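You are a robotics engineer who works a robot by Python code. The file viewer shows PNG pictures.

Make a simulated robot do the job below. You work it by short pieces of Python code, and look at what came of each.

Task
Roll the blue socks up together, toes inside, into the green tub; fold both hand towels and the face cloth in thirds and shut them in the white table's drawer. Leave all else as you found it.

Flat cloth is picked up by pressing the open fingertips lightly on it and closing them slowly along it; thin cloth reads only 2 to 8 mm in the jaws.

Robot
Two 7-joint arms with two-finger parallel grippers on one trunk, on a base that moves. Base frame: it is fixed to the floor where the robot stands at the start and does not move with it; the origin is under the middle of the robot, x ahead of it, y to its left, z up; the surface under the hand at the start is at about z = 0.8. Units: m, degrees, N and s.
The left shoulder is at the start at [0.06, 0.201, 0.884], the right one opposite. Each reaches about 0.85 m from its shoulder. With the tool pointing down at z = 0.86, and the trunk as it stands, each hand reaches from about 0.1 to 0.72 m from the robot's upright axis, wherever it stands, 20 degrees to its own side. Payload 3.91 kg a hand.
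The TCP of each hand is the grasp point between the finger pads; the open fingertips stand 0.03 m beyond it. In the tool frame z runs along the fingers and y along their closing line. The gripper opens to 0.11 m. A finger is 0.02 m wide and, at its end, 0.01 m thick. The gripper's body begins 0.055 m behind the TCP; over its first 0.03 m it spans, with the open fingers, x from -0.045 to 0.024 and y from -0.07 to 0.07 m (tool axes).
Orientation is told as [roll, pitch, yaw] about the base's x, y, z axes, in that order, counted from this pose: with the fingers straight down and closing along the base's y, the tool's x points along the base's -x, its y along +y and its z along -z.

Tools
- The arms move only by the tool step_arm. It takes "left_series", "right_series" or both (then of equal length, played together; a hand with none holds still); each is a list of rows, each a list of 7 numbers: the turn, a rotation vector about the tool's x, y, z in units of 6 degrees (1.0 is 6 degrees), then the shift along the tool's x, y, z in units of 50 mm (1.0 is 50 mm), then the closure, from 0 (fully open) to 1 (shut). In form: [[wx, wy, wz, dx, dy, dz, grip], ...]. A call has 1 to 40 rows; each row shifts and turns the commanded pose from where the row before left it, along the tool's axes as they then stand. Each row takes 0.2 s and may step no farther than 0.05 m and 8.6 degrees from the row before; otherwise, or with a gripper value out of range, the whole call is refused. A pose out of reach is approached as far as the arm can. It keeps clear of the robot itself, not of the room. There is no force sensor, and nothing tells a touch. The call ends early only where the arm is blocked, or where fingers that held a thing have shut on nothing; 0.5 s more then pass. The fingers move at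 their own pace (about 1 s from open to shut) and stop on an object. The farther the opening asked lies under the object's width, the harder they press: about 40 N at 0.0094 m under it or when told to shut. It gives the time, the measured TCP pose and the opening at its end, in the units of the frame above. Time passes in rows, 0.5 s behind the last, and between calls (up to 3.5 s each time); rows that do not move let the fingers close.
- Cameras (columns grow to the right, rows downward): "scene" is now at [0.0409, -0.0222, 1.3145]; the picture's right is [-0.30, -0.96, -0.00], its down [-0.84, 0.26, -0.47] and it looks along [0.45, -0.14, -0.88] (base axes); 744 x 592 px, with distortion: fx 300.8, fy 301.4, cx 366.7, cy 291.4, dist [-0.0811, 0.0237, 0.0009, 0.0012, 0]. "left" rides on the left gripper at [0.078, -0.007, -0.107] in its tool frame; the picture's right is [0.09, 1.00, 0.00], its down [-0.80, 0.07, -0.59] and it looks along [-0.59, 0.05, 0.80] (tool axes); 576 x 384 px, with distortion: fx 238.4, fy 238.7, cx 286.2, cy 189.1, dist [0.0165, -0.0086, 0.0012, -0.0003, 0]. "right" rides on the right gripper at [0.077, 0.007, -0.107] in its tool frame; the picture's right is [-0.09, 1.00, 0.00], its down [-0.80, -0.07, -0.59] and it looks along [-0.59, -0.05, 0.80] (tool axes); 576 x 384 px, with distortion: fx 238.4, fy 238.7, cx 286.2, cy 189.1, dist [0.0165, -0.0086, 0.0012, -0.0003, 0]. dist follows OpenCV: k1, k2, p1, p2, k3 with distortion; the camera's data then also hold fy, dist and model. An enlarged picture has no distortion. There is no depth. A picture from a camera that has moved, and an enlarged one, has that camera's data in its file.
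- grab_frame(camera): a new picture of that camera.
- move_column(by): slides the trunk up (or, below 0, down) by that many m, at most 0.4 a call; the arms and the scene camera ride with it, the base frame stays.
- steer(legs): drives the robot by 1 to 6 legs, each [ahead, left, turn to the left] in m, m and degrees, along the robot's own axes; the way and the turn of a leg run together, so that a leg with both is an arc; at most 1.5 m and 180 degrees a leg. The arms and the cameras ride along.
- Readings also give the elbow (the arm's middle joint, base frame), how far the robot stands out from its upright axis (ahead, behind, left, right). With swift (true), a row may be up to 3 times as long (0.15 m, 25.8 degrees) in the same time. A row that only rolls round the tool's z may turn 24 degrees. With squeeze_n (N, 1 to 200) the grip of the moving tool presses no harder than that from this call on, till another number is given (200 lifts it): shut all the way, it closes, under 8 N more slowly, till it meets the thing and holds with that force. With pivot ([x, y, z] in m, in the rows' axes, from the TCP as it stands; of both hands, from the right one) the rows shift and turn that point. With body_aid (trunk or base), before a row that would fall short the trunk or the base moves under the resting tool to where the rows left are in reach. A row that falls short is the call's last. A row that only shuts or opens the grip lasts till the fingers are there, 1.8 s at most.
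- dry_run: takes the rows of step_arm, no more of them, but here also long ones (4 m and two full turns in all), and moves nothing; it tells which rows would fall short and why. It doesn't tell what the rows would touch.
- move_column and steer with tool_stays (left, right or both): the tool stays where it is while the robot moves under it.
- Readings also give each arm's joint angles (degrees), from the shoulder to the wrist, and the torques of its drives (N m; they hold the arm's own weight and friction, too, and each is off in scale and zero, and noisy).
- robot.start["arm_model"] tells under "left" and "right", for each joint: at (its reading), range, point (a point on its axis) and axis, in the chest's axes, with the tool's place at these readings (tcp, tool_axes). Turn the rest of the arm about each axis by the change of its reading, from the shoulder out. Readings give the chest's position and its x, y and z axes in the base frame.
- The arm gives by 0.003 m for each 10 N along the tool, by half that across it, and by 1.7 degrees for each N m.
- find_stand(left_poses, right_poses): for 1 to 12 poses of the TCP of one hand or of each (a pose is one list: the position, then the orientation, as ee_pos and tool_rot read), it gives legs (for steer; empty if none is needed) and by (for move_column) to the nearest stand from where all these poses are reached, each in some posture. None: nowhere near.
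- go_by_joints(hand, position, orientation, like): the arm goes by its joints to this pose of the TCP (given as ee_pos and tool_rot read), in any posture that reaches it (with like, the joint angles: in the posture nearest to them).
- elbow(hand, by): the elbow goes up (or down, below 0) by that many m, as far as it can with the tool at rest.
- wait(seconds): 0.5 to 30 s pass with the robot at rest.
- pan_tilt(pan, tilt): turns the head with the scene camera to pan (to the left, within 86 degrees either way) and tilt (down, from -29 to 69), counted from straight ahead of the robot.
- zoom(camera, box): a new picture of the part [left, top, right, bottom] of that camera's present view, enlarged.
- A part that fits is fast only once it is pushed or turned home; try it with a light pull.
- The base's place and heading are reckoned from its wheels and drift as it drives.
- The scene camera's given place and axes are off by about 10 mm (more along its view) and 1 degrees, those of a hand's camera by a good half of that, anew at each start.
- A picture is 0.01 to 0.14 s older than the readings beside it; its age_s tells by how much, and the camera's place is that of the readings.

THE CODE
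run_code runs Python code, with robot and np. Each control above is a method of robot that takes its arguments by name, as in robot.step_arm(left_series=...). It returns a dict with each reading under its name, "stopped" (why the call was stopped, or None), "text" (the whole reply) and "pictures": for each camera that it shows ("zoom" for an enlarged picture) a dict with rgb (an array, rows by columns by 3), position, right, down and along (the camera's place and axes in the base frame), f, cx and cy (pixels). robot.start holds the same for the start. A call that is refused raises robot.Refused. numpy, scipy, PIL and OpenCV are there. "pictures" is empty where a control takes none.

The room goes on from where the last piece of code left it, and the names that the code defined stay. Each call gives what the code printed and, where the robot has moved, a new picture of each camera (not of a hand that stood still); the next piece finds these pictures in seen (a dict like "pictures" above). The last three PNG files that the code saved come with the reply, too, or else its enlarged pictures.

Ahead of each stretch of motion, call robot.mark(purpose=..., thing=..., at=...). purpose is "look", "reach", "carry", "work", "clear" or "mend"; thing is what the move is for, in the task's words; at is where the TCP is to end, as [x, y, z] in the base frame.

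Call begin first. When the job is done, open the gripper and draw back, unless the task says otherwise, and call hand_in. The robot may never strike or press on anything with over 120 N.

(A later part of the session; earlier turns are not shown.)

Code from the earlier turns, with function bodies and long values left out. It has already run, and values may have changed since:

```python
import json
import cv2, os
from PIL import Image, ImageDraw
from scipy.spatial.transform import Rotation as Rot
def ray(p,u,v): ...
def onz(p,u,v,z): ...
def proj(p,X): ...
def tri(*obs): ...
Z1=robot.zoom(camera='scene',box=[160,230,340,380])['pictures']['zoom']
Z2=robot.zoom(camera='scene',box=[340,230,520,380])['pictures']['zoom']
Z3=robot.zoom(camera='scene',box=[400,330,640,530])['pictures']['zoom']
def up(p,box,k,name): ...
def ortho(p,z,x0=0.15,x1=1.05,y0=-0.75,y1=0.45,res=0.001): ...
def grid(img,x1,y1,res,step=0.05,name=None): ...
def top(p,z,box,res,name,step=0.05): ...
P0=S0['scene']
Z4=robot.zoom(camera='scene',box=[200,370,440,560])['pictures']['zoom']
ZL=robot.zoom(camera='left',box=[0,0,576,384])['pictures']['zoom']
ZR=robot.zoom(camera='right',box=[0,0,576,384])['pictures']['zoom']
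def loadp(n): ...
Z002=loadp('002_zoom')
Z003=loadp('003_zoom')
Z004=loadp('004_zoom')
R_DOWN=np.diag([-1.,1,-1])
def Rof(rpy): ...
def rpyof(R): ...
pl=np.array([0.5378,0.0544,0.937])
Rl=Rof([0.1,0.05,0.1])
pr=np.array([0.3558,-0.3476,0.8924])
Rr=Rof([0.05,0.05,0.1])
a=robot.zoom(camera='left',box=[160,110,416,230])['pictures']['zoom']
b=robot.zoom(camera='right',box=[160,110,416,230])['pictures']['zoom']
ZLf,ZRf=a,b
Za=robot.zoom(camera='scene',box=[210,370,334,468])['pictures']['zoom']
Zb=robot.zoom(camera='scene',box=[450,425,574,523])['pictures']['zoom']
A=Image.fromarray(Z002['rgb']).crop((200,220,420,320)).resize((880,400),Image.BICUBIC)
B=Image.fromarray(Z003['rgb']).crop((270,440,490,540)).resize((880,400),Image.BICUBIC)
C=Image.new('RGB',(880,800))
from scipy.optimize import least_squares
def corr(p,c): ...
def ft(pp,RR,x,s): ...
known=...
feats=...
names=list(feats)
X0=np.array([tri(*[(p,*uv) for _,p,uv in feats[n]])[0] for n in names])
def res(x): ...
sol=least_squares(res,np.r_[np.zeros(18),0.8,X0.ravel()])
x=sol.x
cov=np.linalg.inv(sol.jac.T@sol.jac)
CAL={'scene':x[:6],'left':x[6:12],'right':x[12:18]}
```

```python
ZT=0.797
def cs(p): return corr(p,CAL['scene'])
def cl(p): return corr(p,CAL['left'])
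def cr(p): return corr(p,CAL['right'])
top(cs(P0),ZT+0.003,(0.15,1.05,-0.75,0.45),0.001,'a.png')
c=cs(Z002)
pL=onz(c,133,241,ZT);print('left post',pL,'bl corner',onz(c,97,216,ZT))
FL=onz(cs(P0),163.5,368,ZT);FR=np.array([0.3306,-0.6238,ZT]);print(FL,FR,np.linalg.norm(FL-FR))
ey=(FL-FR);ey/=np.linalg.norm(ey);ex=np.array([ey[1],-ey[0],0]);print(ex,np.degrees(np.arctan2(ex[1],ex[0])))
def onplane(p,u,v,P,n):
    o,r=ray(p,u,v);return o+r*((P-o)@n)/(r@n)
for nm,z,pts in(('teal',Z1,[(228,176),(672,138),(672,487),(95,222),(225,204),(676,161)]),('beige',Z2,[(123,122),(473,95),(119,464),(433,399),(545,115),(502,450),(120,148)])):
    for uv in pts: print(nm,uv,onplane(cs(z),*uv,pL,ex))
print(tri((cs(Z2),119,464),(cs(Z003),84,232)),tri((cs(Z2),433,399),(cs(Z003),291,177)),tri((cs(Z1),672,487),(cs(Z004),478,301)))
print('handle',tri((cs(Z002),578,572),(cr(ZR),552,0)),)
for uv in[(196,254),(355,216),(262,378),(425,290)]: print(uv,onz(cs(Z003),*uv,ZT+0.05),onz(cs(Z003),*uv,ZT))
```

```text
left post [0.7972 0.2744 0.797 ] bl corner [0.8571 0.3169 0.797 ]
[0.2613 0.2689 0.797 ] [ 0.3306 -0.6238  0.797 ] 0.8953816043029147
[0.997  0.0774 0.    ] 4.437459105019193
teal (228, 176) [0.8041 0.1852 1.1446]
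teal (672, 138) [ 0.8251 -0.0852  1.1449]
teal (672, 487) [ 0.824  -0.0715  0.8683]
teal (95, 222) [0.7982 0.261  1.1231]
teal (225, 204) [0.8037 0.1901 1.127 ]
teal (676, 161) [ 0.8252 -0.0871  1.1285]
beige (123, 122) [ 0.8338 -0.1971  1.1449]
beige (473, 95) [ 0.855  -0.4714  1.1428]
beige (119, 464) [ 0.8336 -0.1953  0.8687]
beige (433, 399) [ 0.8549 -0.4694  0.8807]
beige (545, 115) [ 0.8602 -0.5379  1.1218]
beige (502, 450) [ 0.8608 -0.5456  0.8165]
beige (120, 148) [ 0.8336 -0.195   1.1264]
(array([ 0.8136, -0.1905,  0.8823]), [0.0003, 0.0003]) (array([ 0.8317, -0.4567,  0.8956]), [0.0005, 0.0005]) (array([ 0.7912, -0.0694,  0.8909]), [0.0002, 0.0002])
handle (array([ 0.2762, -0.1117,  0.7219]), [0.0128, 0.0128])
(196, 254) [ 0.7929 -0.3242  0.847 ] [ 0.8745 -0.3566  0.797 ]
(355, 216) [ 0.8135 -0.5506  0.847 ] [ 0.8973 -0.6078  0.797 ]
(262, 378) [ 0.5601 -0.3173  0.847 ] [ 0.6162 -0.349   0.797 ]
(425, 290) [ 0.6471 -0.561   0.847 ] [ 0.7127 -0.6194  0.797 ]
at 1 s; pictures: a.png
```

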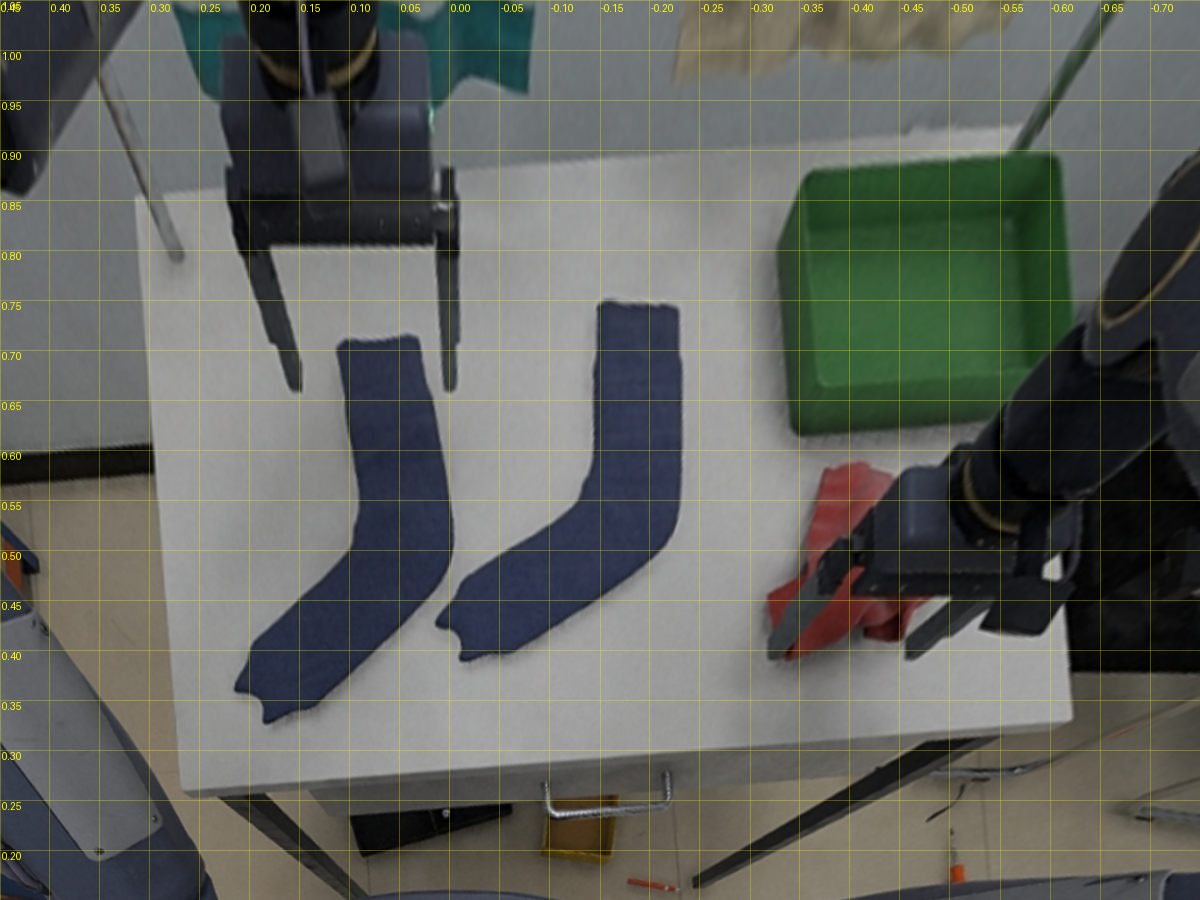

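```python
from scipy import ndimage as ndi
from scipy.spatial import cKDTree
box=(0.28,0.80,-0.28,0.28)
o=ortho(cs(Z002),ZT+0.003,*box,res=0.001)
def bluemask(o):
    f=o.astype(int);return ndi.binary_opening((f[...,2]-f[...,0]>14)&(f[...,2]-f[...,1]>10)&(f.sum(2)<300),iterations=2)
m=bluemask(o);lab,n=ndi.label(m)
cont=[]
for i in range(1,n+1):
    if (lab==i).sum()>20000:
        c=max(cv2.findContours((lab==i).astype(np.uint8),cv2.RETR_EXTERNAL,cv2.CHAIN_APPROX_NONE)[0],key=len)[:,0]
        cont.append(np.stack([box[1]-c[:,1]*0.001,box[3]-c[:,0]*0.001],1));print((lab==i).sum(),cont[-1].mean(0))
cR,cL=sorted(cont,key=lambda c:c[:,1].mean())
def R2(a): return np.array([[np.cos(a),-np.sin(a)],[np.sin(a),np.cos(a)]])
T=cKDTree(cL)
f=lambda x:T.query((cR-cR.mean(0))@R2(x[0]).T+x[1:])[0]
so=least_squares(f,[0.15,*cL.mean(0)],diff_step=1e-2,x_scale=[0.1,0.01,0.01]);print(np.degrees(so.x[0]),so.x[1:],np.abs(so.fun).mean(),np.abs(so.fun).max())
SA=so.x[0];mapRL=lambda P:(np.array(P)-cR.mean(0))@R2(so.x[0]).T+so.x[1:]
im=grid(o,box[1],box[3],0.001);d=ImageDraw.Draw(im)
for P in mapRL(cR): d.point(((box[3]-P[1])/.001,(box[1]-P[0])/.001),fill=(255,0,0))
im.resize((im.width*2,im.height*2)).save('a.png')

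# ---------- motion helpers
from scipy.interpolate import PchipInterpolator
from scipy.spatial.transform import Slerp
CMD={'left':[np.array([0.5378,0.0544,0.937]),Rof([0.1,0.05,0.1]),0.0],'right':[np.array([0.3558,-0.3476,0.8924]),Rof([0.05,0.05,0.1]),0.0]}
LAST={}
def G(w): return float(np.clip(1-w/0.11,0,1))
def path(hand,wps,start=None):
    """wps: (rows, pos, R, grip); None keeps the value. Smooth through the points."""
    p,R,g=start or CMD[hand];T=[0];P=[p];Rs=[R];Gs=[g]
    for n,pp,RR,gg in wps:
        T.append(T[-1]+n);P.append(P[-1] if pp is None else np.array(pp,float));Rs.append(Rs[-1] if RR is None else RR);Gs.append(Gs[-1] if gg is None else gg)
    t=np.arange(1,T[-1]+1)
    Pp=PchipInterpolator(T,np.array(P))(t);Rr=Slerp(T,Rot.from_matrix(np.array(Rs)))(t).as_matrix();Gg=np.interp(t,T,Gs)
    return [(a,b,float(c)) for a,b,c in zip(Pp,Rr,Gg)]
def torows(hand,poses,start=None):
    p,R,g=start or CMD[hand];rows=[]
    for pp,RR,gg in poses:
        w=Rot.from_matrix(R.T@RR).as_rotvec(degrees=True);d=R.T@(pp-p)
        rows.append([*(w/6).round(6),*(d/0.05).round(6),round(min(1,max(0,gg)),4)]);p,R=pp,RR
    return [[float(v) for v in r] for r in rows]
def show(r,hands=('left','right')):
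    LAST.update({k:v for k,v in r.items() if k!='pictures'})
    print('t',r.get('time_s'),'stopped:',r.get('stopped'))
    for h in hands:
        p=np.array(r[h+'_ee_pos']);R=Rof(r[h+'_tool_rot'])
        print(h,p,r[h+'_tool_rot'],'open',r[h+'_opening'],'err',(p-CMD[h][0]).round(4),round(np.degrees(Rot.from_matrix(CMD[h][1].T@R).magnitude()),1),'\n   q',r[h+'_joint angles'],'tau',r[h+'_joint torques'],'elb',r[h+'_elbow'])
def sync(r,hands=('left','right')):
    for h in hands: CMD[h][0]=np.array(r[h+'_ee_pos']);CMD[h][1]=Rof(r[h+'_tool_rot'])
def pad(L,Rt):
    n=max(len(L or []),len(Rt or []))
    return [None if a is None else a+[a[-1]]*(n-len(a)) for a in (L,Rt)]
def stats(rows):
    a=np.array(rows);return len(rows),round(np.linalg.norm(a[:,3:6],axis=1).max()*0.05,4),round(np.linalg.norm(a[:,:3],axis=1).max()*6,2)
def dry(L=None,Rt=None):
    L,Rt=pad(L,Rt);kw={}
    if L: kw['left_series']=torows('left',L);print('L',stats(kw['left_series']))
    if Rt: kw['right_series']=torows('right',Rt);print('R',stats(kw['right_series']))
    r=robot.dry_run(**kw);print(r['text']);return r
def go(L=None,Rt=None,quiet=False,**opt):
    L,Rt=pad(L,Rt);n=len(L or Rt)
    for i in range(0,n,40):
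        kw={}
        if L: kw['left_series']=torows('left',L[i:i+40])
        if Rt: kw['right_series']=torows('right',Rt[i:i+40])
        r=robot.step_arm(**kw,**opt)
        if L: CMD['left']=list(L[i:i+40][-1])
        if Rt: CMD['right']=list(Rt[i:i+40][-1])
        if r['stopped']: break
    if not quiet or r['stopped']: show(r,[h for h,a in(('left',L),('right',Rt)) if a])
    else: LAST.update({k:v for k,v in r.items() if k!='pictures'})
    if r['stopped']: print(r['text']);raise RuntimeError('stopped')
    return r
def D(yaw,roll=0,pitch=0): return Rof([roll,pitch,yaw])
print(mapRL([0.43,-0.045]),mapRL([0.70,-0.188]))
```

```text
36459 [ 0.5628 -0.1396]
36373 [0.5233 0.0876]
9.947290315702936 [0.5205 0.0883] 0.0006886161189725087 0.003098692340295147
[0.3733 0.1586] [0.664  0.0644]
at 1 s; pictures: a.png
```

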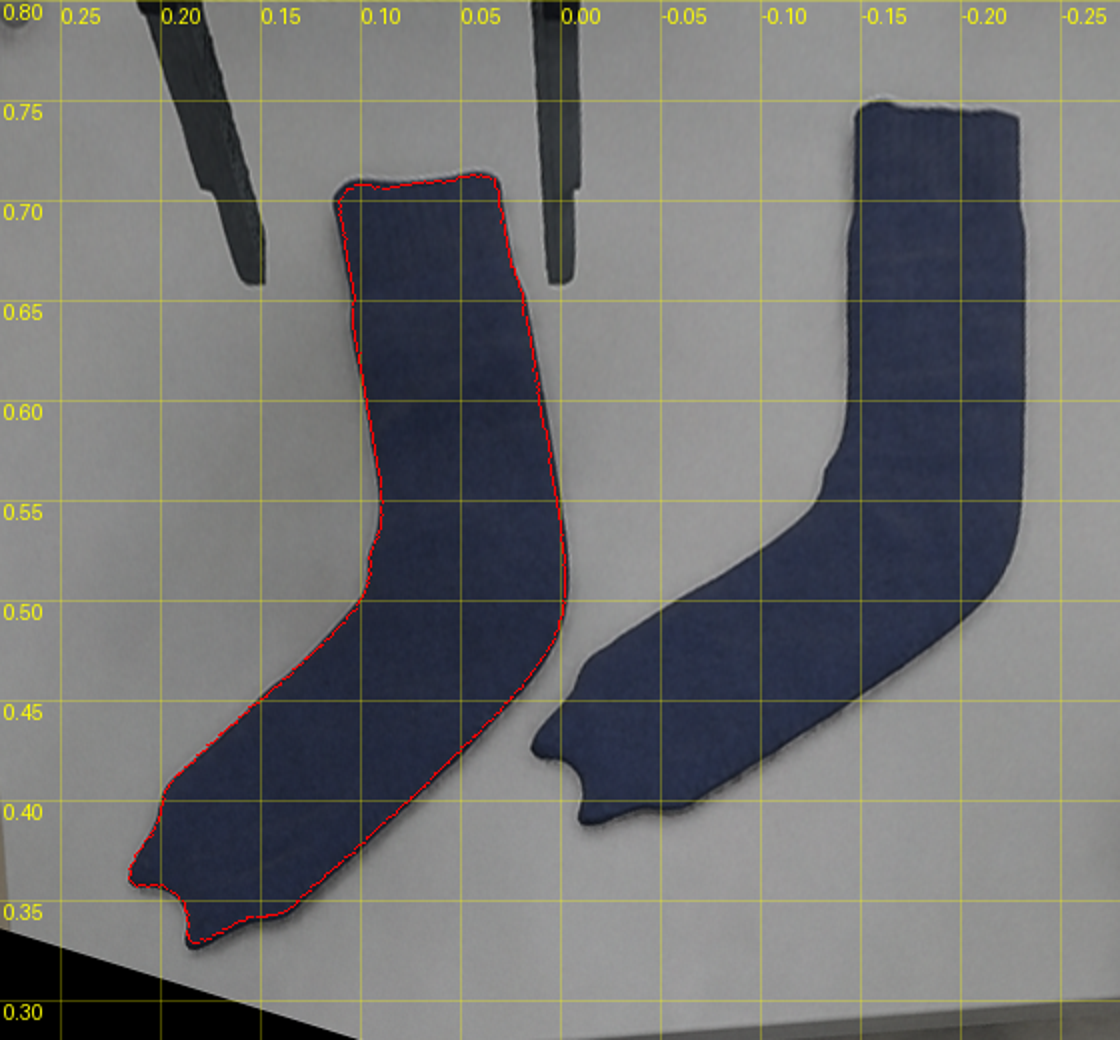

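```python
toe=np.array([0.442,-0.050]);cuff=np.array([0.695,-0.188])
L=path('left',[(10,[*toe,0.865],D(34),G(0.06))])
Rt=path('right',[(4,[0.44,-0.30,0.92],D(28),G(0.095)),(9,[*cuff,0.865],D(89),G(0.06))])
r=dry(L,Rt)
```

```text
L (13, np.float64(0.0159), np.float64(3.39))
R (13, np.float64(0.0378), np.float64(6.98))
right hand would fall short: row 13 (row 13: joint 4 at its end (1 is at the shoulder); short by 0.014 m and 2.0 degrees; the last pose is in reach with the trunk moved by 0.05 m; with body_aid the robot looks for a place from which the rows are in reach)
at 1 s; pictures: scene
```

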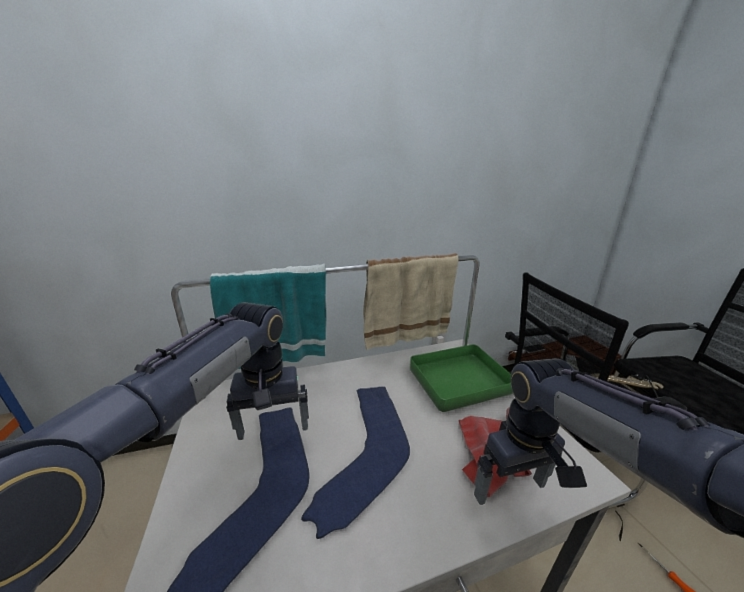

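```python
robot.mark(purpose='reach',thing='blue socks',at=[0.695,-0.188,0.865])
r=robot.move_column(by=0.17,tool_stays='both');show(r)
r=robot.pan_tilt(pan=-5,tilt=52);print(r['chest position'])
sync(r)
AM=robot.start['arm_model']
def fk(hand,q,chest=None,full=False):
    m=AM[hand];Rm=np.eye(3);t=np.zeros(3);pts=[]
    for a,P,q0,qi in zip(m['axis'],m['point'],m['at'],q):
        a=np.array(a)/np.linalg.norm(a);P=np.array(P);pts.append(Rm@P+t)
        Rj=Rot.from_rotvec(a*np.radians(qi-q0)).as_matrix()
        t=t+Rm@(P-Rj@P);Rm=Rm@Rj
    c=np.array(LAST['chest position']) if chest is None else chest[0]
    A=np.array(LAST['chest axes']).T if chest is None else chest[1]
    TA=np.array(m['tool_axes']).T
    out=(c+A@(Rm@np.array(m['tcp'])+t),A@Rm@TA)
    return out+([c+A@p for p in pts],) if full else out
LAST.update({k:v for k,v in r.items() if k!='pictures'})
for h in('left','right'): print(fk(h,r[h+'_joint angles'])[0],r[h+'_ee_pos'])
L=path('left',[(10,[*toe,0.865],D(34),G(0.06))])
Rt=path('right',[(4,[0.44,-0.30,0.92],D(28),G(0.095)),(9,[*cuff,0.865],D(89),G(0.06))])
r=dry(L,Rt)
```

```text
t 4.4 stopped: None
left [0.5381 0.0544 0.936 ] [0.1, 0.1, 0.1] open 0.11 err [ 0.0003  0.     -0.001 ] 0.0 
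   q [-19.9, 49.0, -0.6, 77.7, -21.1, 61.8, 31.0] tau [-4.51, -15.13, 1.71, -5.16, 0.04, 0.02, -0.19] elb [0.3, 0.196, 1.29]
right [ 0.3557 -0.3478  0.8916] [0.1, 0.1, 0.1] open 0.11 err [-0.0001 -0.0002 -0.0008] 0.1 
   q [17.4, 18.2, -5.8, 118.9, -27.4, 38.3, -1.9] tau [-2.96, -10.73, 1.69, -3.06, 0.13, 0.14, -0.11] elb [0.161, -0.341, 1.343]
[0.0021, -0.0008, 1.0514]
[0.5369 0.055  0.9375] [0.5381, 0.0544, 0.9368]
[ 0.3547 -0.3476  0.8932] [0.3559, -0.3478, 0.8923]
L (13, np.float64(0.0159), np.float64(3.39))
R (13, np.float64(0.0378), np.float64(6.98))
every row is in reach
at 6 s; pictures: scene
```

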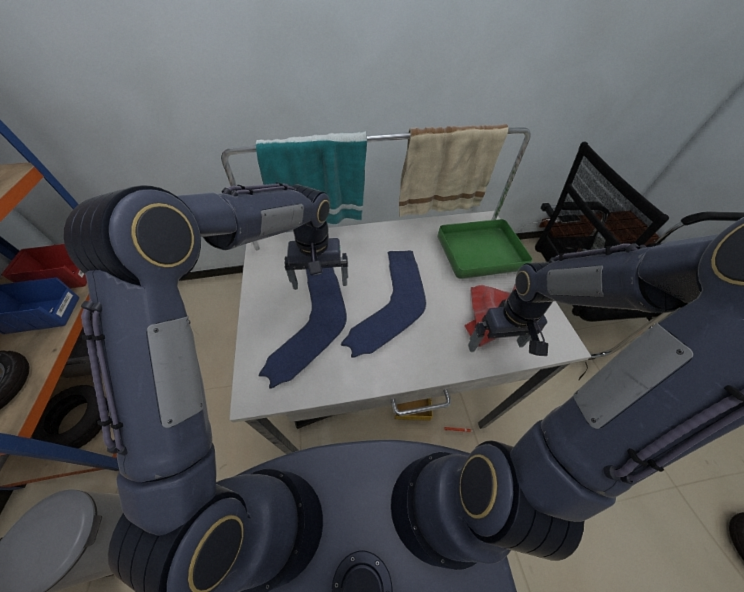

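```python
S2=seen['scene']
def zm(cam,box):
    return corr(robot.zoom(camera=cam,box=box)['pictures']['zoom'],CAL[cam])
Y1=zm('scene',[215,110,395,255]);Y2=zm('scene',[385,105,565,285]);Y3=zm('scene',[270,300,570,480])
```

```text
at 6 s; pictures: 023_zoom.png, 024_zoom.png, 025_zoom.png
```

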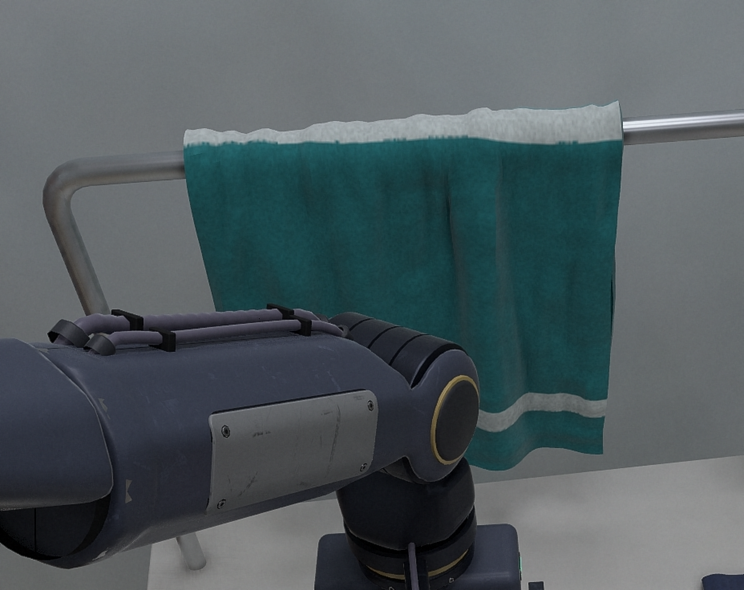

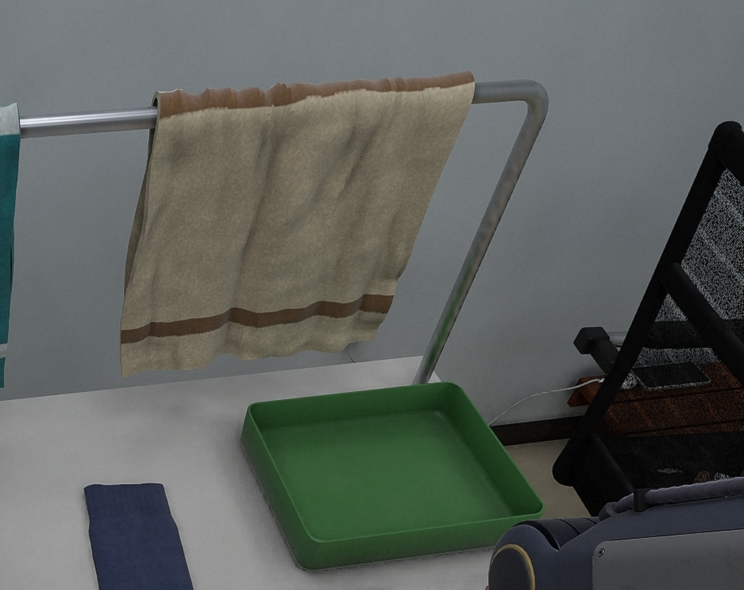

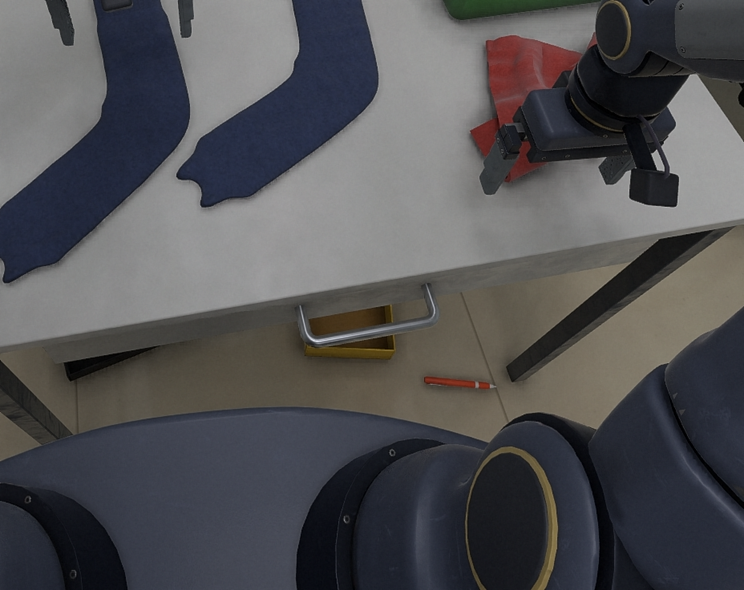

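```python
print('rail',tri((Y2,155,121),(cs(Z2),122,148)),tri((Y1,185,165),(cs(Z1),225,204)),tri((Y2,473,92),(cs(Z2),476,113)))
print('hem',tri((Y2,122,375),(cs(Z2),119,464),(cs(Z003),84,232)),tri((Y2,376,340),(cs(Z2),433,399),(cs(Z003),291,177)),tri((Y1,602,454),(cs(Z1),672,487),(cs(Z004),478,301)))
print('handle',tri((Y3,301,308),(cs(Z002),561,543)),tri((Y3,427,286),(cs(Z002),680,498)),tri((Y3,311,342),(cs(Z002),574,570)),tri((Y3,436,320),(cs(Z002),692,527)))
robot.mark(purpose='reach',thing='blue socks',at=[0.695,-0.188,0.865])
r=go(L,Rt)
```

```text
rail (array([ 0.8223, -0.1948,  1.1301]), [0.0009, 0.0009]) (array([0.8015, 0.189 , 1.1279]), [0.0004, 0.0004]) (array([ 0.8597, -0.4782,  1.1271]), [0.0002, 0.0002])
hem (array([ 0.8185, -0.1919,  0.8794]), [0.0006, 0.0004, 0.0006]) (array([ 0.8358, -0.4593,  0.8933]), [0.0006, 0.0008, 0.0003]) (array([ 0.8026, -0.07  ,  0.8841]), [0.0005, 0.0009, 0.0004])
handle (array([ 0.2994, -0.1083,  0.7212]), [0.0, 0.0]) (array([ 0.3071, -0.2438,  0.7322]), [0.0006, 0.0006]) (array([ 0.2591, -0.1099,  0.7412]), [0.0009, 0.0009]) (array([ 0.273 , -0.2449,  0.7278]), [0.0013, 0.0013])
t 9.5 stopped: None
left [ 0.4408 -0.049   0.8655] [0.1, 0.0, 34.1] open 0.0599 err [-0.0012  0.001   0.0005] 0.1 
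   q [-38.9, 55.4, -9.1, 91.6, -13.2, 45.1, 77.4] tau [-3.75, -14.31, 0.54, -4.21, -0.05, -0.15, -0.13] elb [0.277, 0.103, 1.292]
right [ 0.695  -0.1878  0.8666] [-0.3, 0.1, 88.9] open 0.0599 err [0.     0.0002 0.0016] 0.3 
   q [1.5, 75.9, 15.2, 27.3, -35.5, 80.0, -79.4] tau [-7.41, -21.65, 1.55, -4.12, 0.04, -0.04, -0.02] elb [0.388, -0.238, 1.126]
at 10 s; pictures: scene, right, left
```

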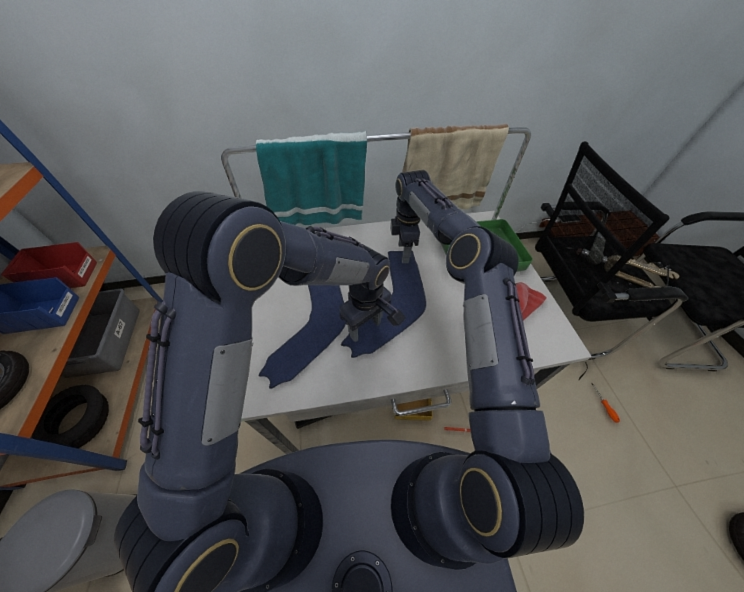

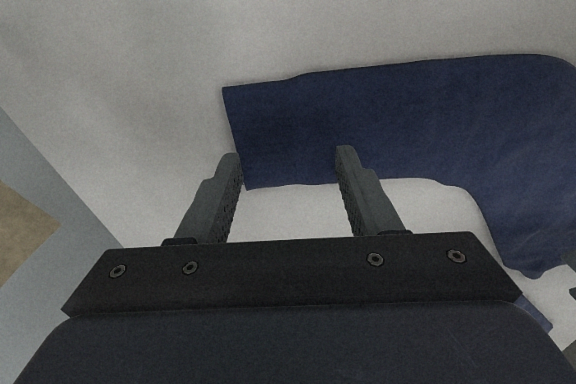

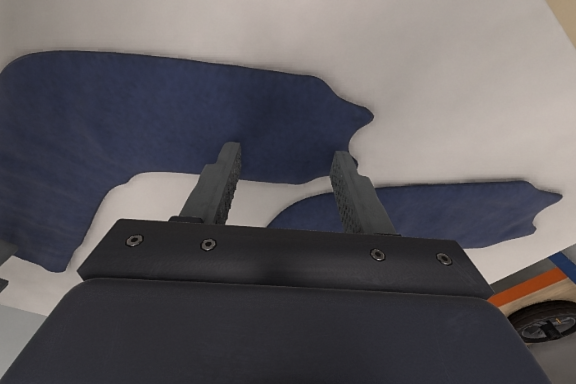

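```python
H1=dict(seen)
feats['rcR'].append(('R',H1['right'],(222,87)));feats['rcL'].append(('R',H1['right'],(246,189.5)))
feats['rtB'].append(('L',H1['left'],(374,117)))
feats['rtB'].append(('S',robot_raw:=loadp('025_zoom'),(204,207)));feats['rtA'].append(('S',robot_raw,(177,176)))
feats['rcR'].append(('S',loadp('024_zoom'),(163,484)));feats['rcL'].append(('S',loadp('024_zoom'),(85,487)))
feats['ltB']=[('S',Z002,(233,569)),('L',H1['left'],(563,196)),('S',robot_raw,(6,282))]
names=list(feats)
X0=np.array([tri(*[(p,*uv) for _,p,uv in feats[n]])[0] for n in names])
sol=least_squares(res,np.r_[np.zeros(18),0.8,X0.ravel()])
x=sol.x;print(x[:6],x[6:12],x[12:18],x[18],sol.cost);print(dict(zip(names,x[19:].reshape(-1,3).round(4).tolist())))
cov=np.linalg.inv(sol.jac.T@sol.jac);print(np.sqrt(np.diag(cov))[:19])
CAL={'scene':x[:6],'left':x[6:12],'right':x[12:18]}
ims=[]
for p in (cl(H1['left']),cr(H1['right']),cs(Z002)):
    ims.append(np.array(top(p,x[18]+0.004,(0.33,0.8,-0.28,0.1),0.001,None)))
Image.fromarray(np.hstack(ims)).save('a.png')
a=zm('left',[280,60,440,200]);b=zm('right',[190,60,370,200])
```

```text
[ 0.0025 -0.0026  0.013  -0.0101  0.0117 -0.0005] [-0.0002  0.0012 -0.0027  0.0021 -0.0093  0.0009] [ 0.0003 -0.0027  0.0041  0.0048 -0.0035 -0.0092] 0.7979281985992955 19.501310949190078
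{'lcL': [0.6973, 0.1113, 0.8021], 'lcR': [0.7063, 0.0292, 0.8021], 'lnL': [0.646, 0.1033, 0.8021], 'lnR': [0.6554, 0.0195, 0.802], 'rcR': [0.7365, -0.2308, 0.8001], 'rcL': [0.7365, -0.1478, 0.8033], 'rtA': [0.4233, 0.0141, 0.8021], 'rtB': [0.387, -0.0102, 0.8028], 'redc': [0.4484, -0.313, 0.8068], 'redd': [0.3829, -0.3348, 0.8077], 'rede': [0.4105, -0.4137, 0.8011], 'pen1': [0.3349, -0.5448, 0.0041], 'pen2': [0.3564, -0.418, 0.006], 'fr': [0.3297, -0.6227, 0.7979], 'ltB': [0.3262, 0.1837, 0.8009]}
[0.0013 0.0014 0.0005 0.0021 0.0019 0.0008 0.0009 0.0011 0.0011 0.0051
 0.0037 0.0031 0.001  0.0008 0.0012 0.0039 0.0054 0.0051 0.0013]
at 10 s; pictures: a.png
```

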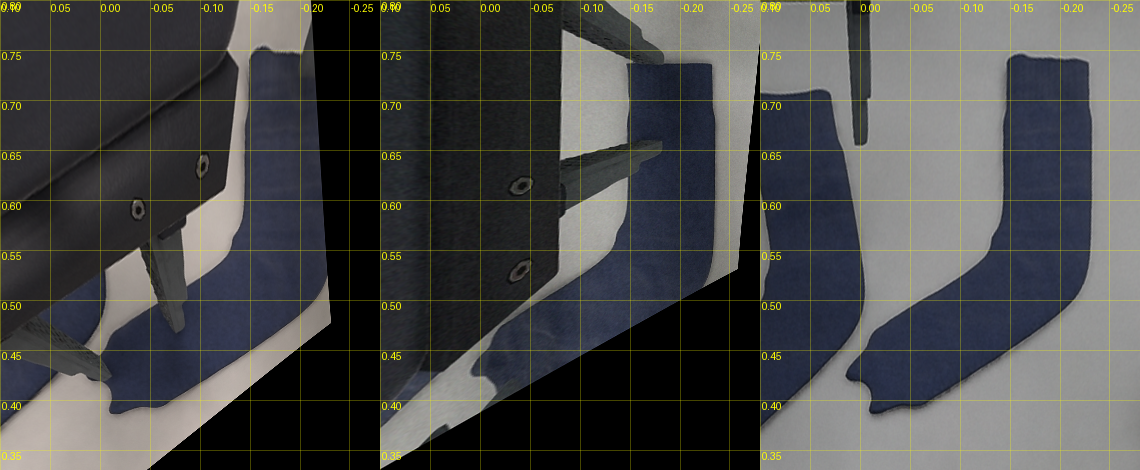

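```python
ZT=0.798
def jac(hand,q):
    q=np.array(q,float);p0,R0_=fk(hand,q);J=np.zeros((6,7))
    for i in range(7):
        d=q.copy();d[i]+=0.01;p,R=fk(hand,d)
        J[:3,i]=(p-p0)/np.radians(0.01);J[3:,i]=Rot.from_matrix(R@R0_.T).as_rotvec()/np.radians(0.01)
    return J
def force(hand,a,b):
    J=jac(hand,b[hand+'_joint angles'])[:3];dt=np.array(b[hand+'_joint torques'])-np.array(a[hand+'_joint torques'])
    return -np.linalg.lstsq(J.T,dt,rcond=None)[0].round(1)
before=dict(LAST)
cuff=np.array([0.690,-0.188])
robot.mark(purpose='reach',thing='blue sock',at=[*toe,0.829])
L=path('left',[(3,[*toe,0.838],None,None),(3,[*toe,0.829],None,None)])
Rt=path('right',[(3,[*cuff,0.838],None,None),(3,[*cuff,0.829],None,None)])
r=go(L,Rt)
print(force('left',before,r),force('right',before,r))
```

```text
t 11.0 stopped: None
left [ 0.4412 -0.0492  0.8322] [-0.1, 0.0, 34.1] open 0.0599 err [-0.0008  0.0008  0.0032] 0.1 
   q [-38.0, 59.6, -9.5, 91.5, -13.4, 40.8, 77.4] tau [-2.06, -11.25, 0.22, -2.97, -0.07, -0.13, -0.19] elb [0.29, 0.092, 1.274]
right [ 0.6893 -0.1876  0.833 ] [-0.4, 0.1, 88.9] open 0.0599 err [-0.0007  0.0004  0.004 ] 0.4 
   q [2.9, 76.9, 14.6, 31.4, -35.7, 75.0, -78.1] tau [-6.39, -18.19, 1.29, -3.44, 0.04, 0.32, -0.1] elb [0.389, -0.243, 1.118]
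[-0.8 -0.4  7.6] [-0.7 -0.2  5.6]
at 11 s; pictures: scene, right, left
```

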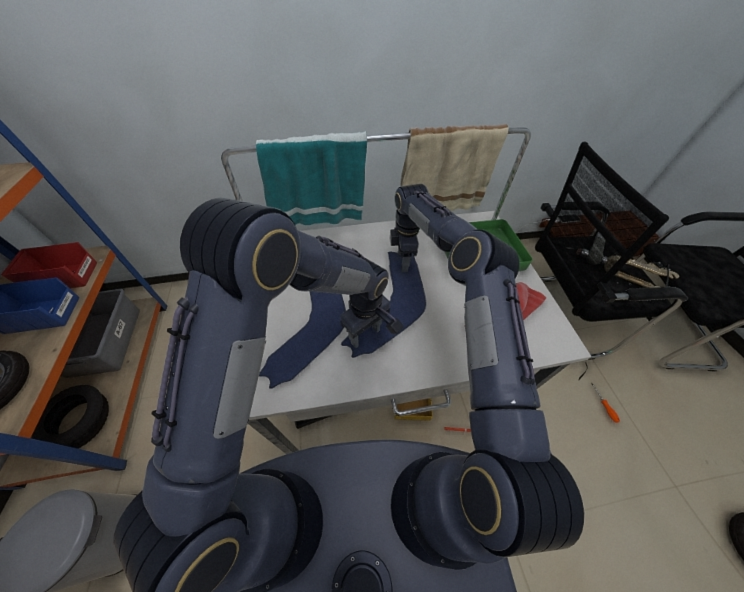

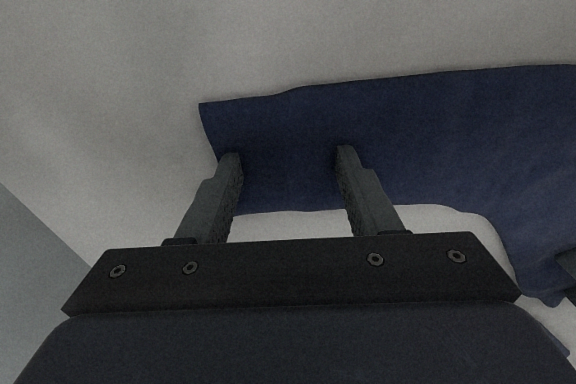

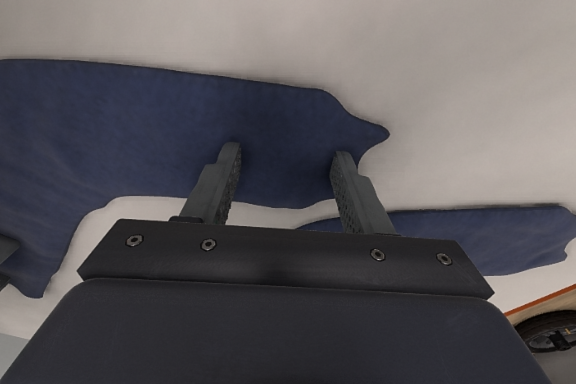

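```python
robot.mark(purpose='work',thing='blue sock',at=[*toe,0.830])
L=path('left',[(8,[*toe,0.830],None,1.0),(1,None,None,1.0)])
Rt=path('right',[(8,[*cuff,0.830],None,1.0),(1,None,None,1.0)])
r=go(L,Rt)
print(force('left',before,r),force('right',before,r))
a=zm('left',[160,60,420,240]);b=zm('right',[160,60,420,240])
```

```text
t 19.5 stopped: None
left [ 0.4422 -0.0495  0.8325] [-0.4, -0.3, 33.9] open 0.0045 err [0.0002 0.0005 0.0025] 0.5 
   q [-38.1, 59.5, -9.7, 91.7, -13.5, 40.4, 77.4] tau [-2.9, -12.17, 0.38, -1.98, 0.04, 0.55, -0.15] elb [0.289, 0.091, 1.274]
right [ 0.6888 -0.1869  0.8331] [0.1, 0.0, 89.1] open 0.0034 err [-0.0012  0.0011  0.0031] 0.1 
   q [2.7, 77.3, 14.5, 30.5, -35.5, 75.9, -78.5] tau [-6.8, -19.87, 1.37, -4.73, -0.21, -0.58, -0.11] elb [0.389, -0.241, 1.116]
[ 2.9 -2.   3.3] [-4.6  0.   4.3]
at 19 s; pictures: scene, right, left, 033_zoom.png, 034_zoom.png
```

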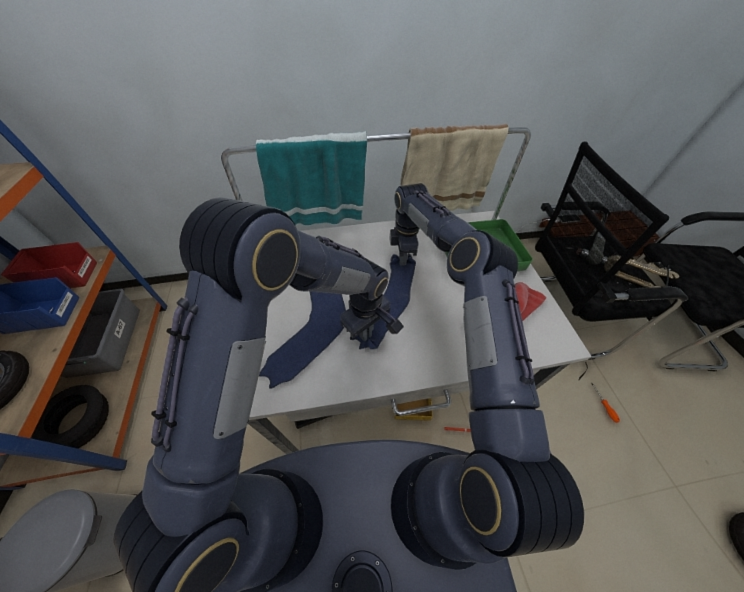

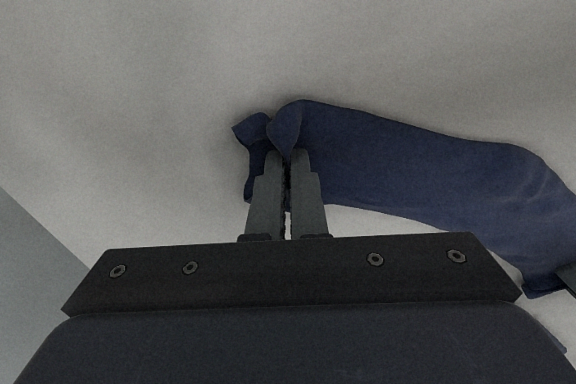

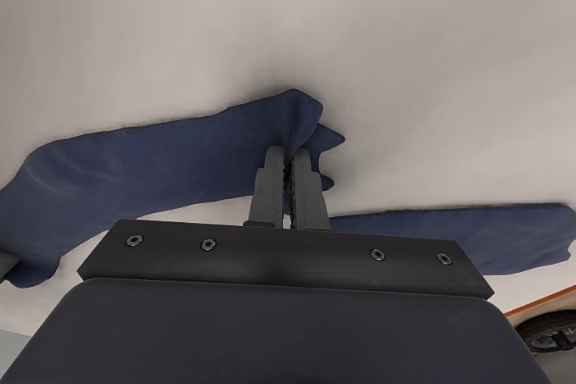

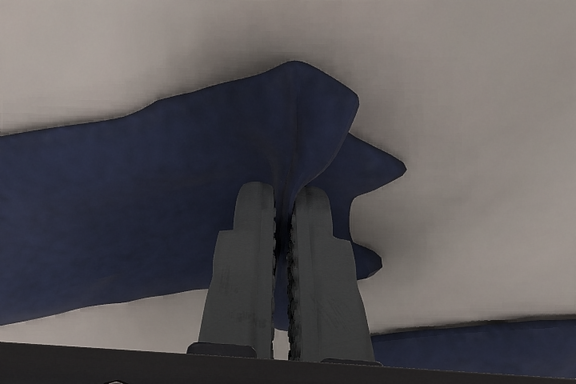

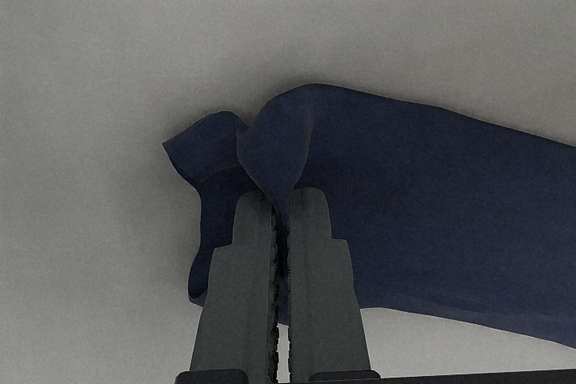

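```python
fd=np.array([np.cos(np.radians(-56)),np.sin(np.radians(-56))])
toe_in=toe+0.022*fd;cuff_in=cuff-np.array([0.022,0])
toeT=mapRL(toe_in);cuffT=mapRL(cuff_in);ch=cuffT-toeT;ch/=np.linalg.norm(ch);nh=np.array([ch[1],-ch[0]])
print(toeT,cuffT,nh)
zc=0.833
def way(a,b,y0,y1):
    return [(2,[*a,zc+0.02],None,1),(4,[*(a*0.85+b*0.15),zc+0.105],D(y0+3),1),(6,[*(b+nh*0.085),zc+0.115],D(y1),1)]
L=path('left',way(toe_in,toeT,34,44));Rt=path('right',way(cuff_in,cuffT,89,99))
r=robot.dry_run(left_series=torows('left',L),right_series=torows('right',Rt));print(r['text'])
robot.mark(purpose='carry',thing='blue sock',at=[*toeT,0.838])
r=go(L,Rt)
a=zm('scene',[220,220,460,410])
```

```text
[0.4013 0.1399] [0.6325 0.0589] [-0.3308 -0.9437]
every row is in reach
t 22.4 stopped: None
left [0.3719 0.0611 0.9485] [-0.1, 0.0, 44.2] open 0.0045 err [-0.0013  0.0014  0.0005] 0.2 
   q [-40.9, 29.7, -15.6, 114.3, -14.1, 46.7, 81.4] tau [-2.16, -8.04, 0.6, -4.48, 0.02, -0.18, -0.1] elb [0.187, 0.199, 1.367]
right [ 0.6036 -0.0195  0.9488] [0.1, 0.2, 99.1] open 0.0031 err [-0.0007  0.0019  0.0008] 0.2 
   q [-12.9, 62.3, 18.6, 53.7, -36.1, 77.2, -64.2] tau [-6.13, -19.65, 3.19, -4.14, 0.06, -0.02, -0.14] elb [0.352, -0.192, 1.225]
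at 22 s; pictures: scene, right, left, 038_zoom.png
```

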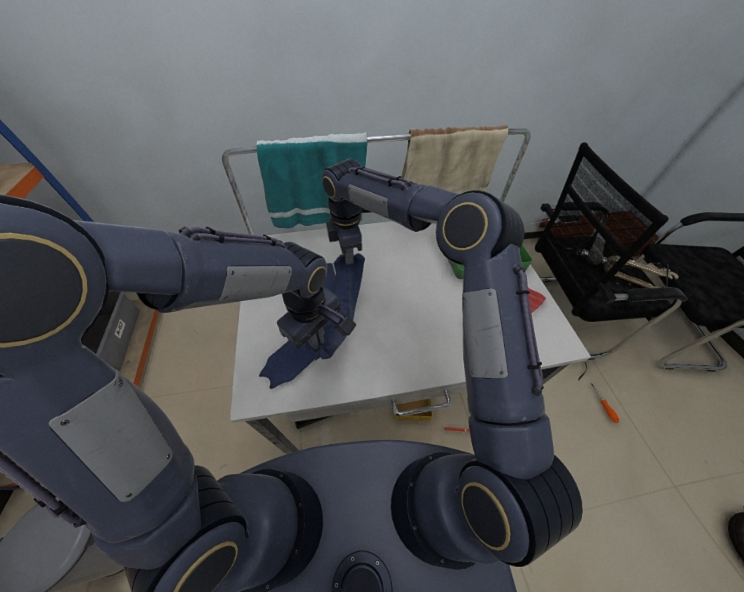

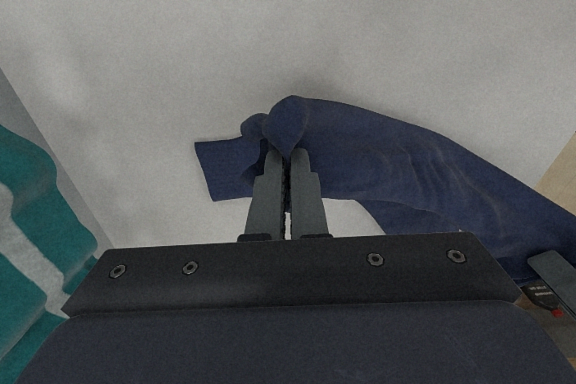

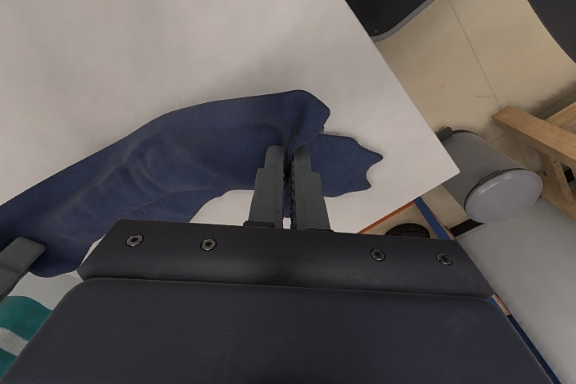

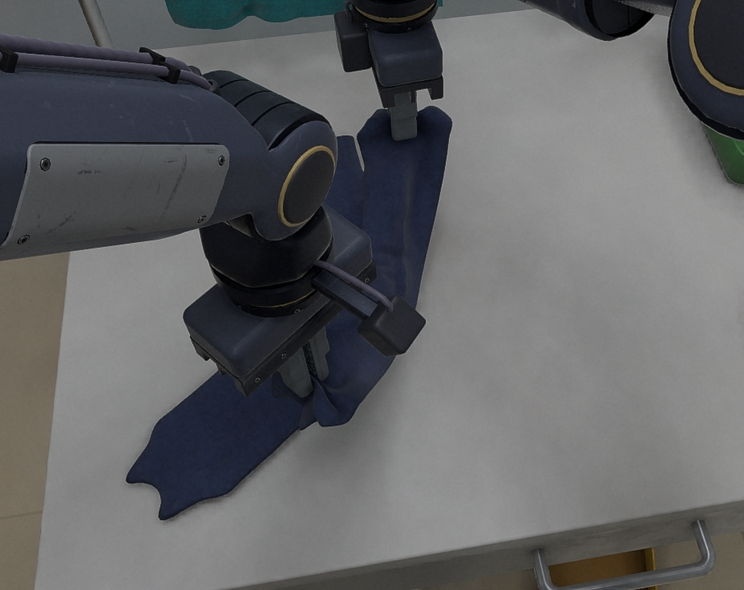

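```python
def land(b): return [(3,[*(b+nh*0.066),zc+0.07],None,1),(3,[*(b+nh*0.03),zc+0.032],None,1),(4,[*b,zc+0.007],None,1)]
r=go(path('left',land(toeT)),path('right',land(cuffT)))
a=zm('scene',[220,220,460,410])
```

```text
t 26.1 stopped: None
left [0.4    0.1405 0.8404] [-0.2, 0.0, 44.2] open 0.0045 err [-0.0013  0.0006  0.0004] 0.3 
   q [-23.9, 41.6, -18.1, 116.6, -17.0, 27.5, 69.4] tau [-3.43, -10.11, 0.16, -2.69, 0.06, -0.06, -0.04] elb [0.265, 0.202, 1.323]
right [0.6322 0.0598 0.8412] [0.1, 0.3, 99.1] open 0.0031 err [-0.0003  0.0009  0.0012] 0.3 
   q [-18.9, 84.7, 16.8, 30.7, -36.8, 76.5, -65.0] tau [-6.64, -21.72, 1.73, -4.06, 0.01, 0.03, -0.12] elb [0.378, -0.11, 1.121]
at 26 s; pictures: scene, right, left, 041_zoom.png
```

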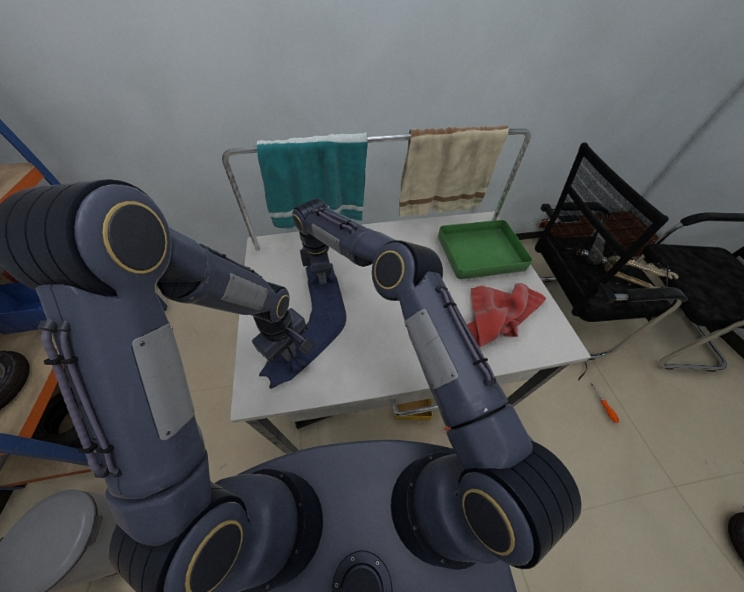

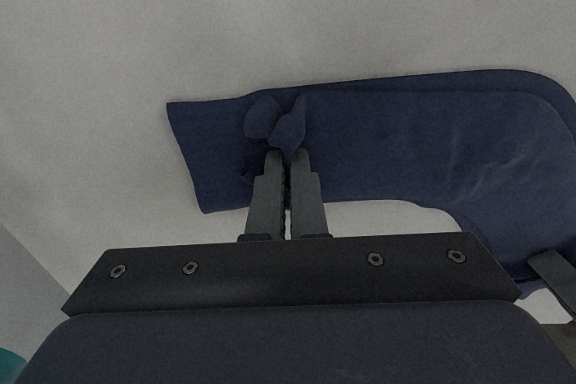

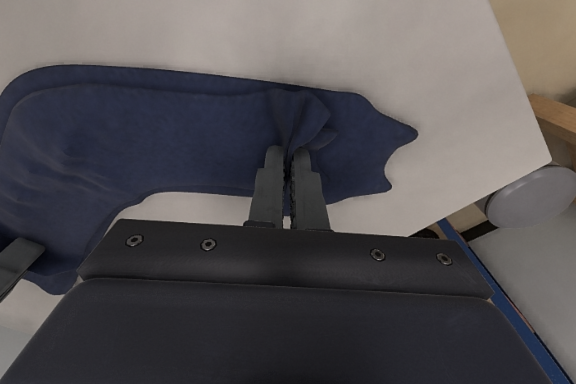

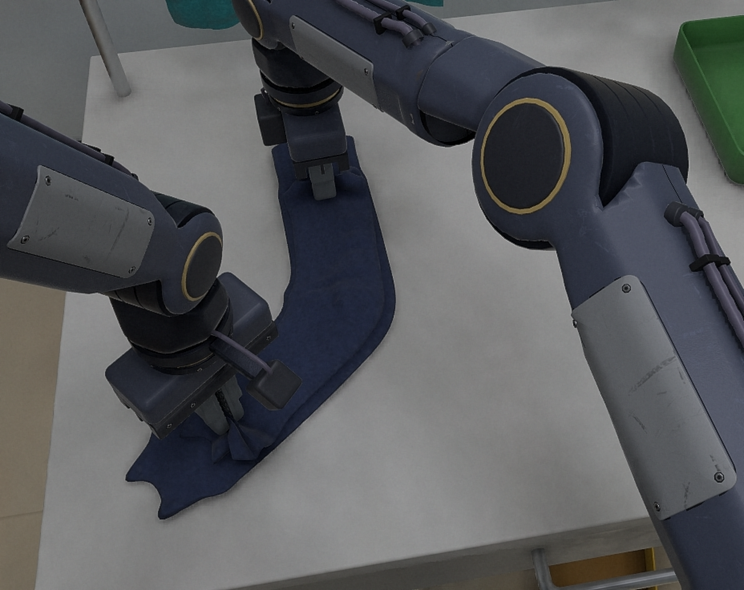

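```python
a=zm('left',[220,70,430,210]);b=zm('right',[150,70,360,230]);c=zm('scene',[455,270,560,355]);Yred=c
```

```text
at 26 s; pictures: 043_zoom.png, 044_zoom.png, 045_zoom.png
```

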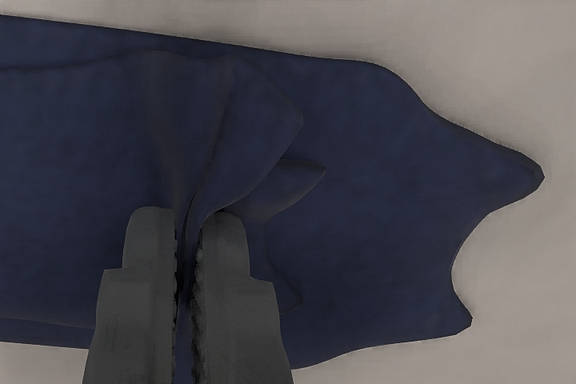

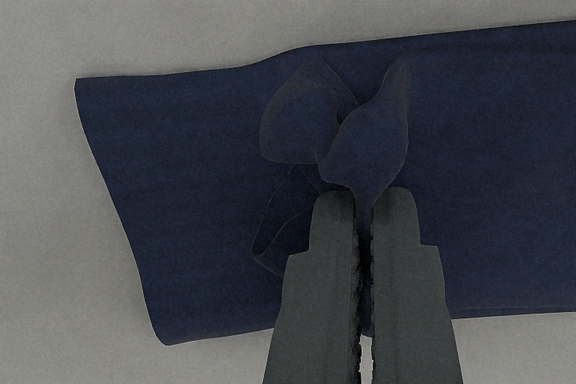

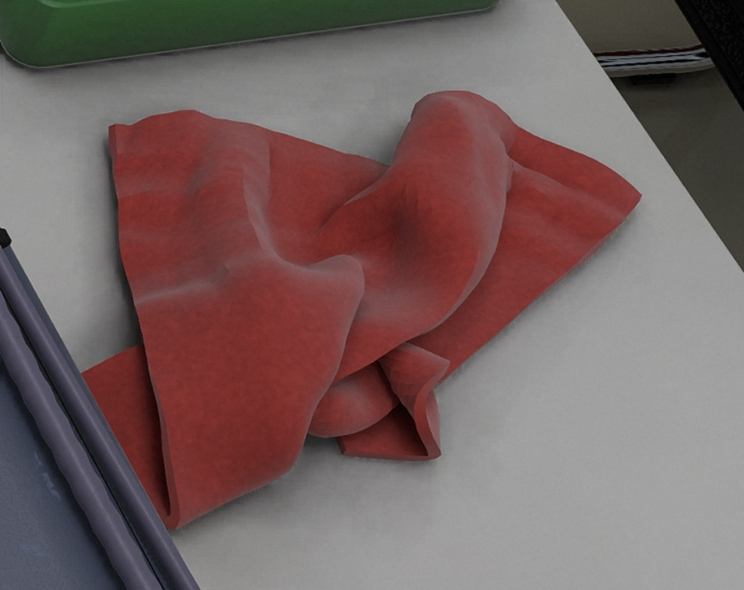

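```python
fL=np.array([np.cos(np.radians(-46)),np.sin(np.radians(-46))]);lL=np.array([np.cos(np.radians(9)),np.sin(np.radians(9))])
robot.mark(purpose='clear',thing='blue sock',at=[*(toeT-fL*0.028),0.87])
def rel(b,d): 
    out=path.__call__
    return [(1,[*b,0.8355],None,1)]+[(1,[*(b+d*0.028*k/6),0.8355],None,G(0.004+0.056*k/6)) for k in range(1,7)]+[(1,[*(b+d*0.028),0.8365],None,G(0.06)),(3,[*(b+d*0.028),0.87],None,G(0.06))]
r=go(path('left',rel(toeT,-fL)),path('right',rel(cuffT,lL)))
a=zm('scene',[220,220,460,410])
```

```text
t 28.1 stopped: None
left [0.381  0.1615 0.8357] [-0.2, 0.3, 44.1] open 0.0594 err [-0.0008  0.0014 -0.0343] 0.4 
   q [-22.0, 39.7, -19.4, 120.9, -18.2, 24.3, 67.5] tau [-2.77, -9.79, 0.17, -2.19, -0.06, 0.05, -0.12] elb [0.26, 0.215, 1.326]
right [0.6566 0.0632 0.8369] [0.0, -0.1, 99.1] open 0.0596 err [-0.0035 -0.     -0.0331] 0.1 
   q [-22.0, 97.8, 17.2, 2.3, -35.7, 87.9, -74.4] tau [-6.86, -22.48, -0.23, -4.2, -0.04, -0.07, -0.02] elb [0.37, -0.068, 1.054]
at 28 s; pictures: scene, right, left, 047_zoom.png
```

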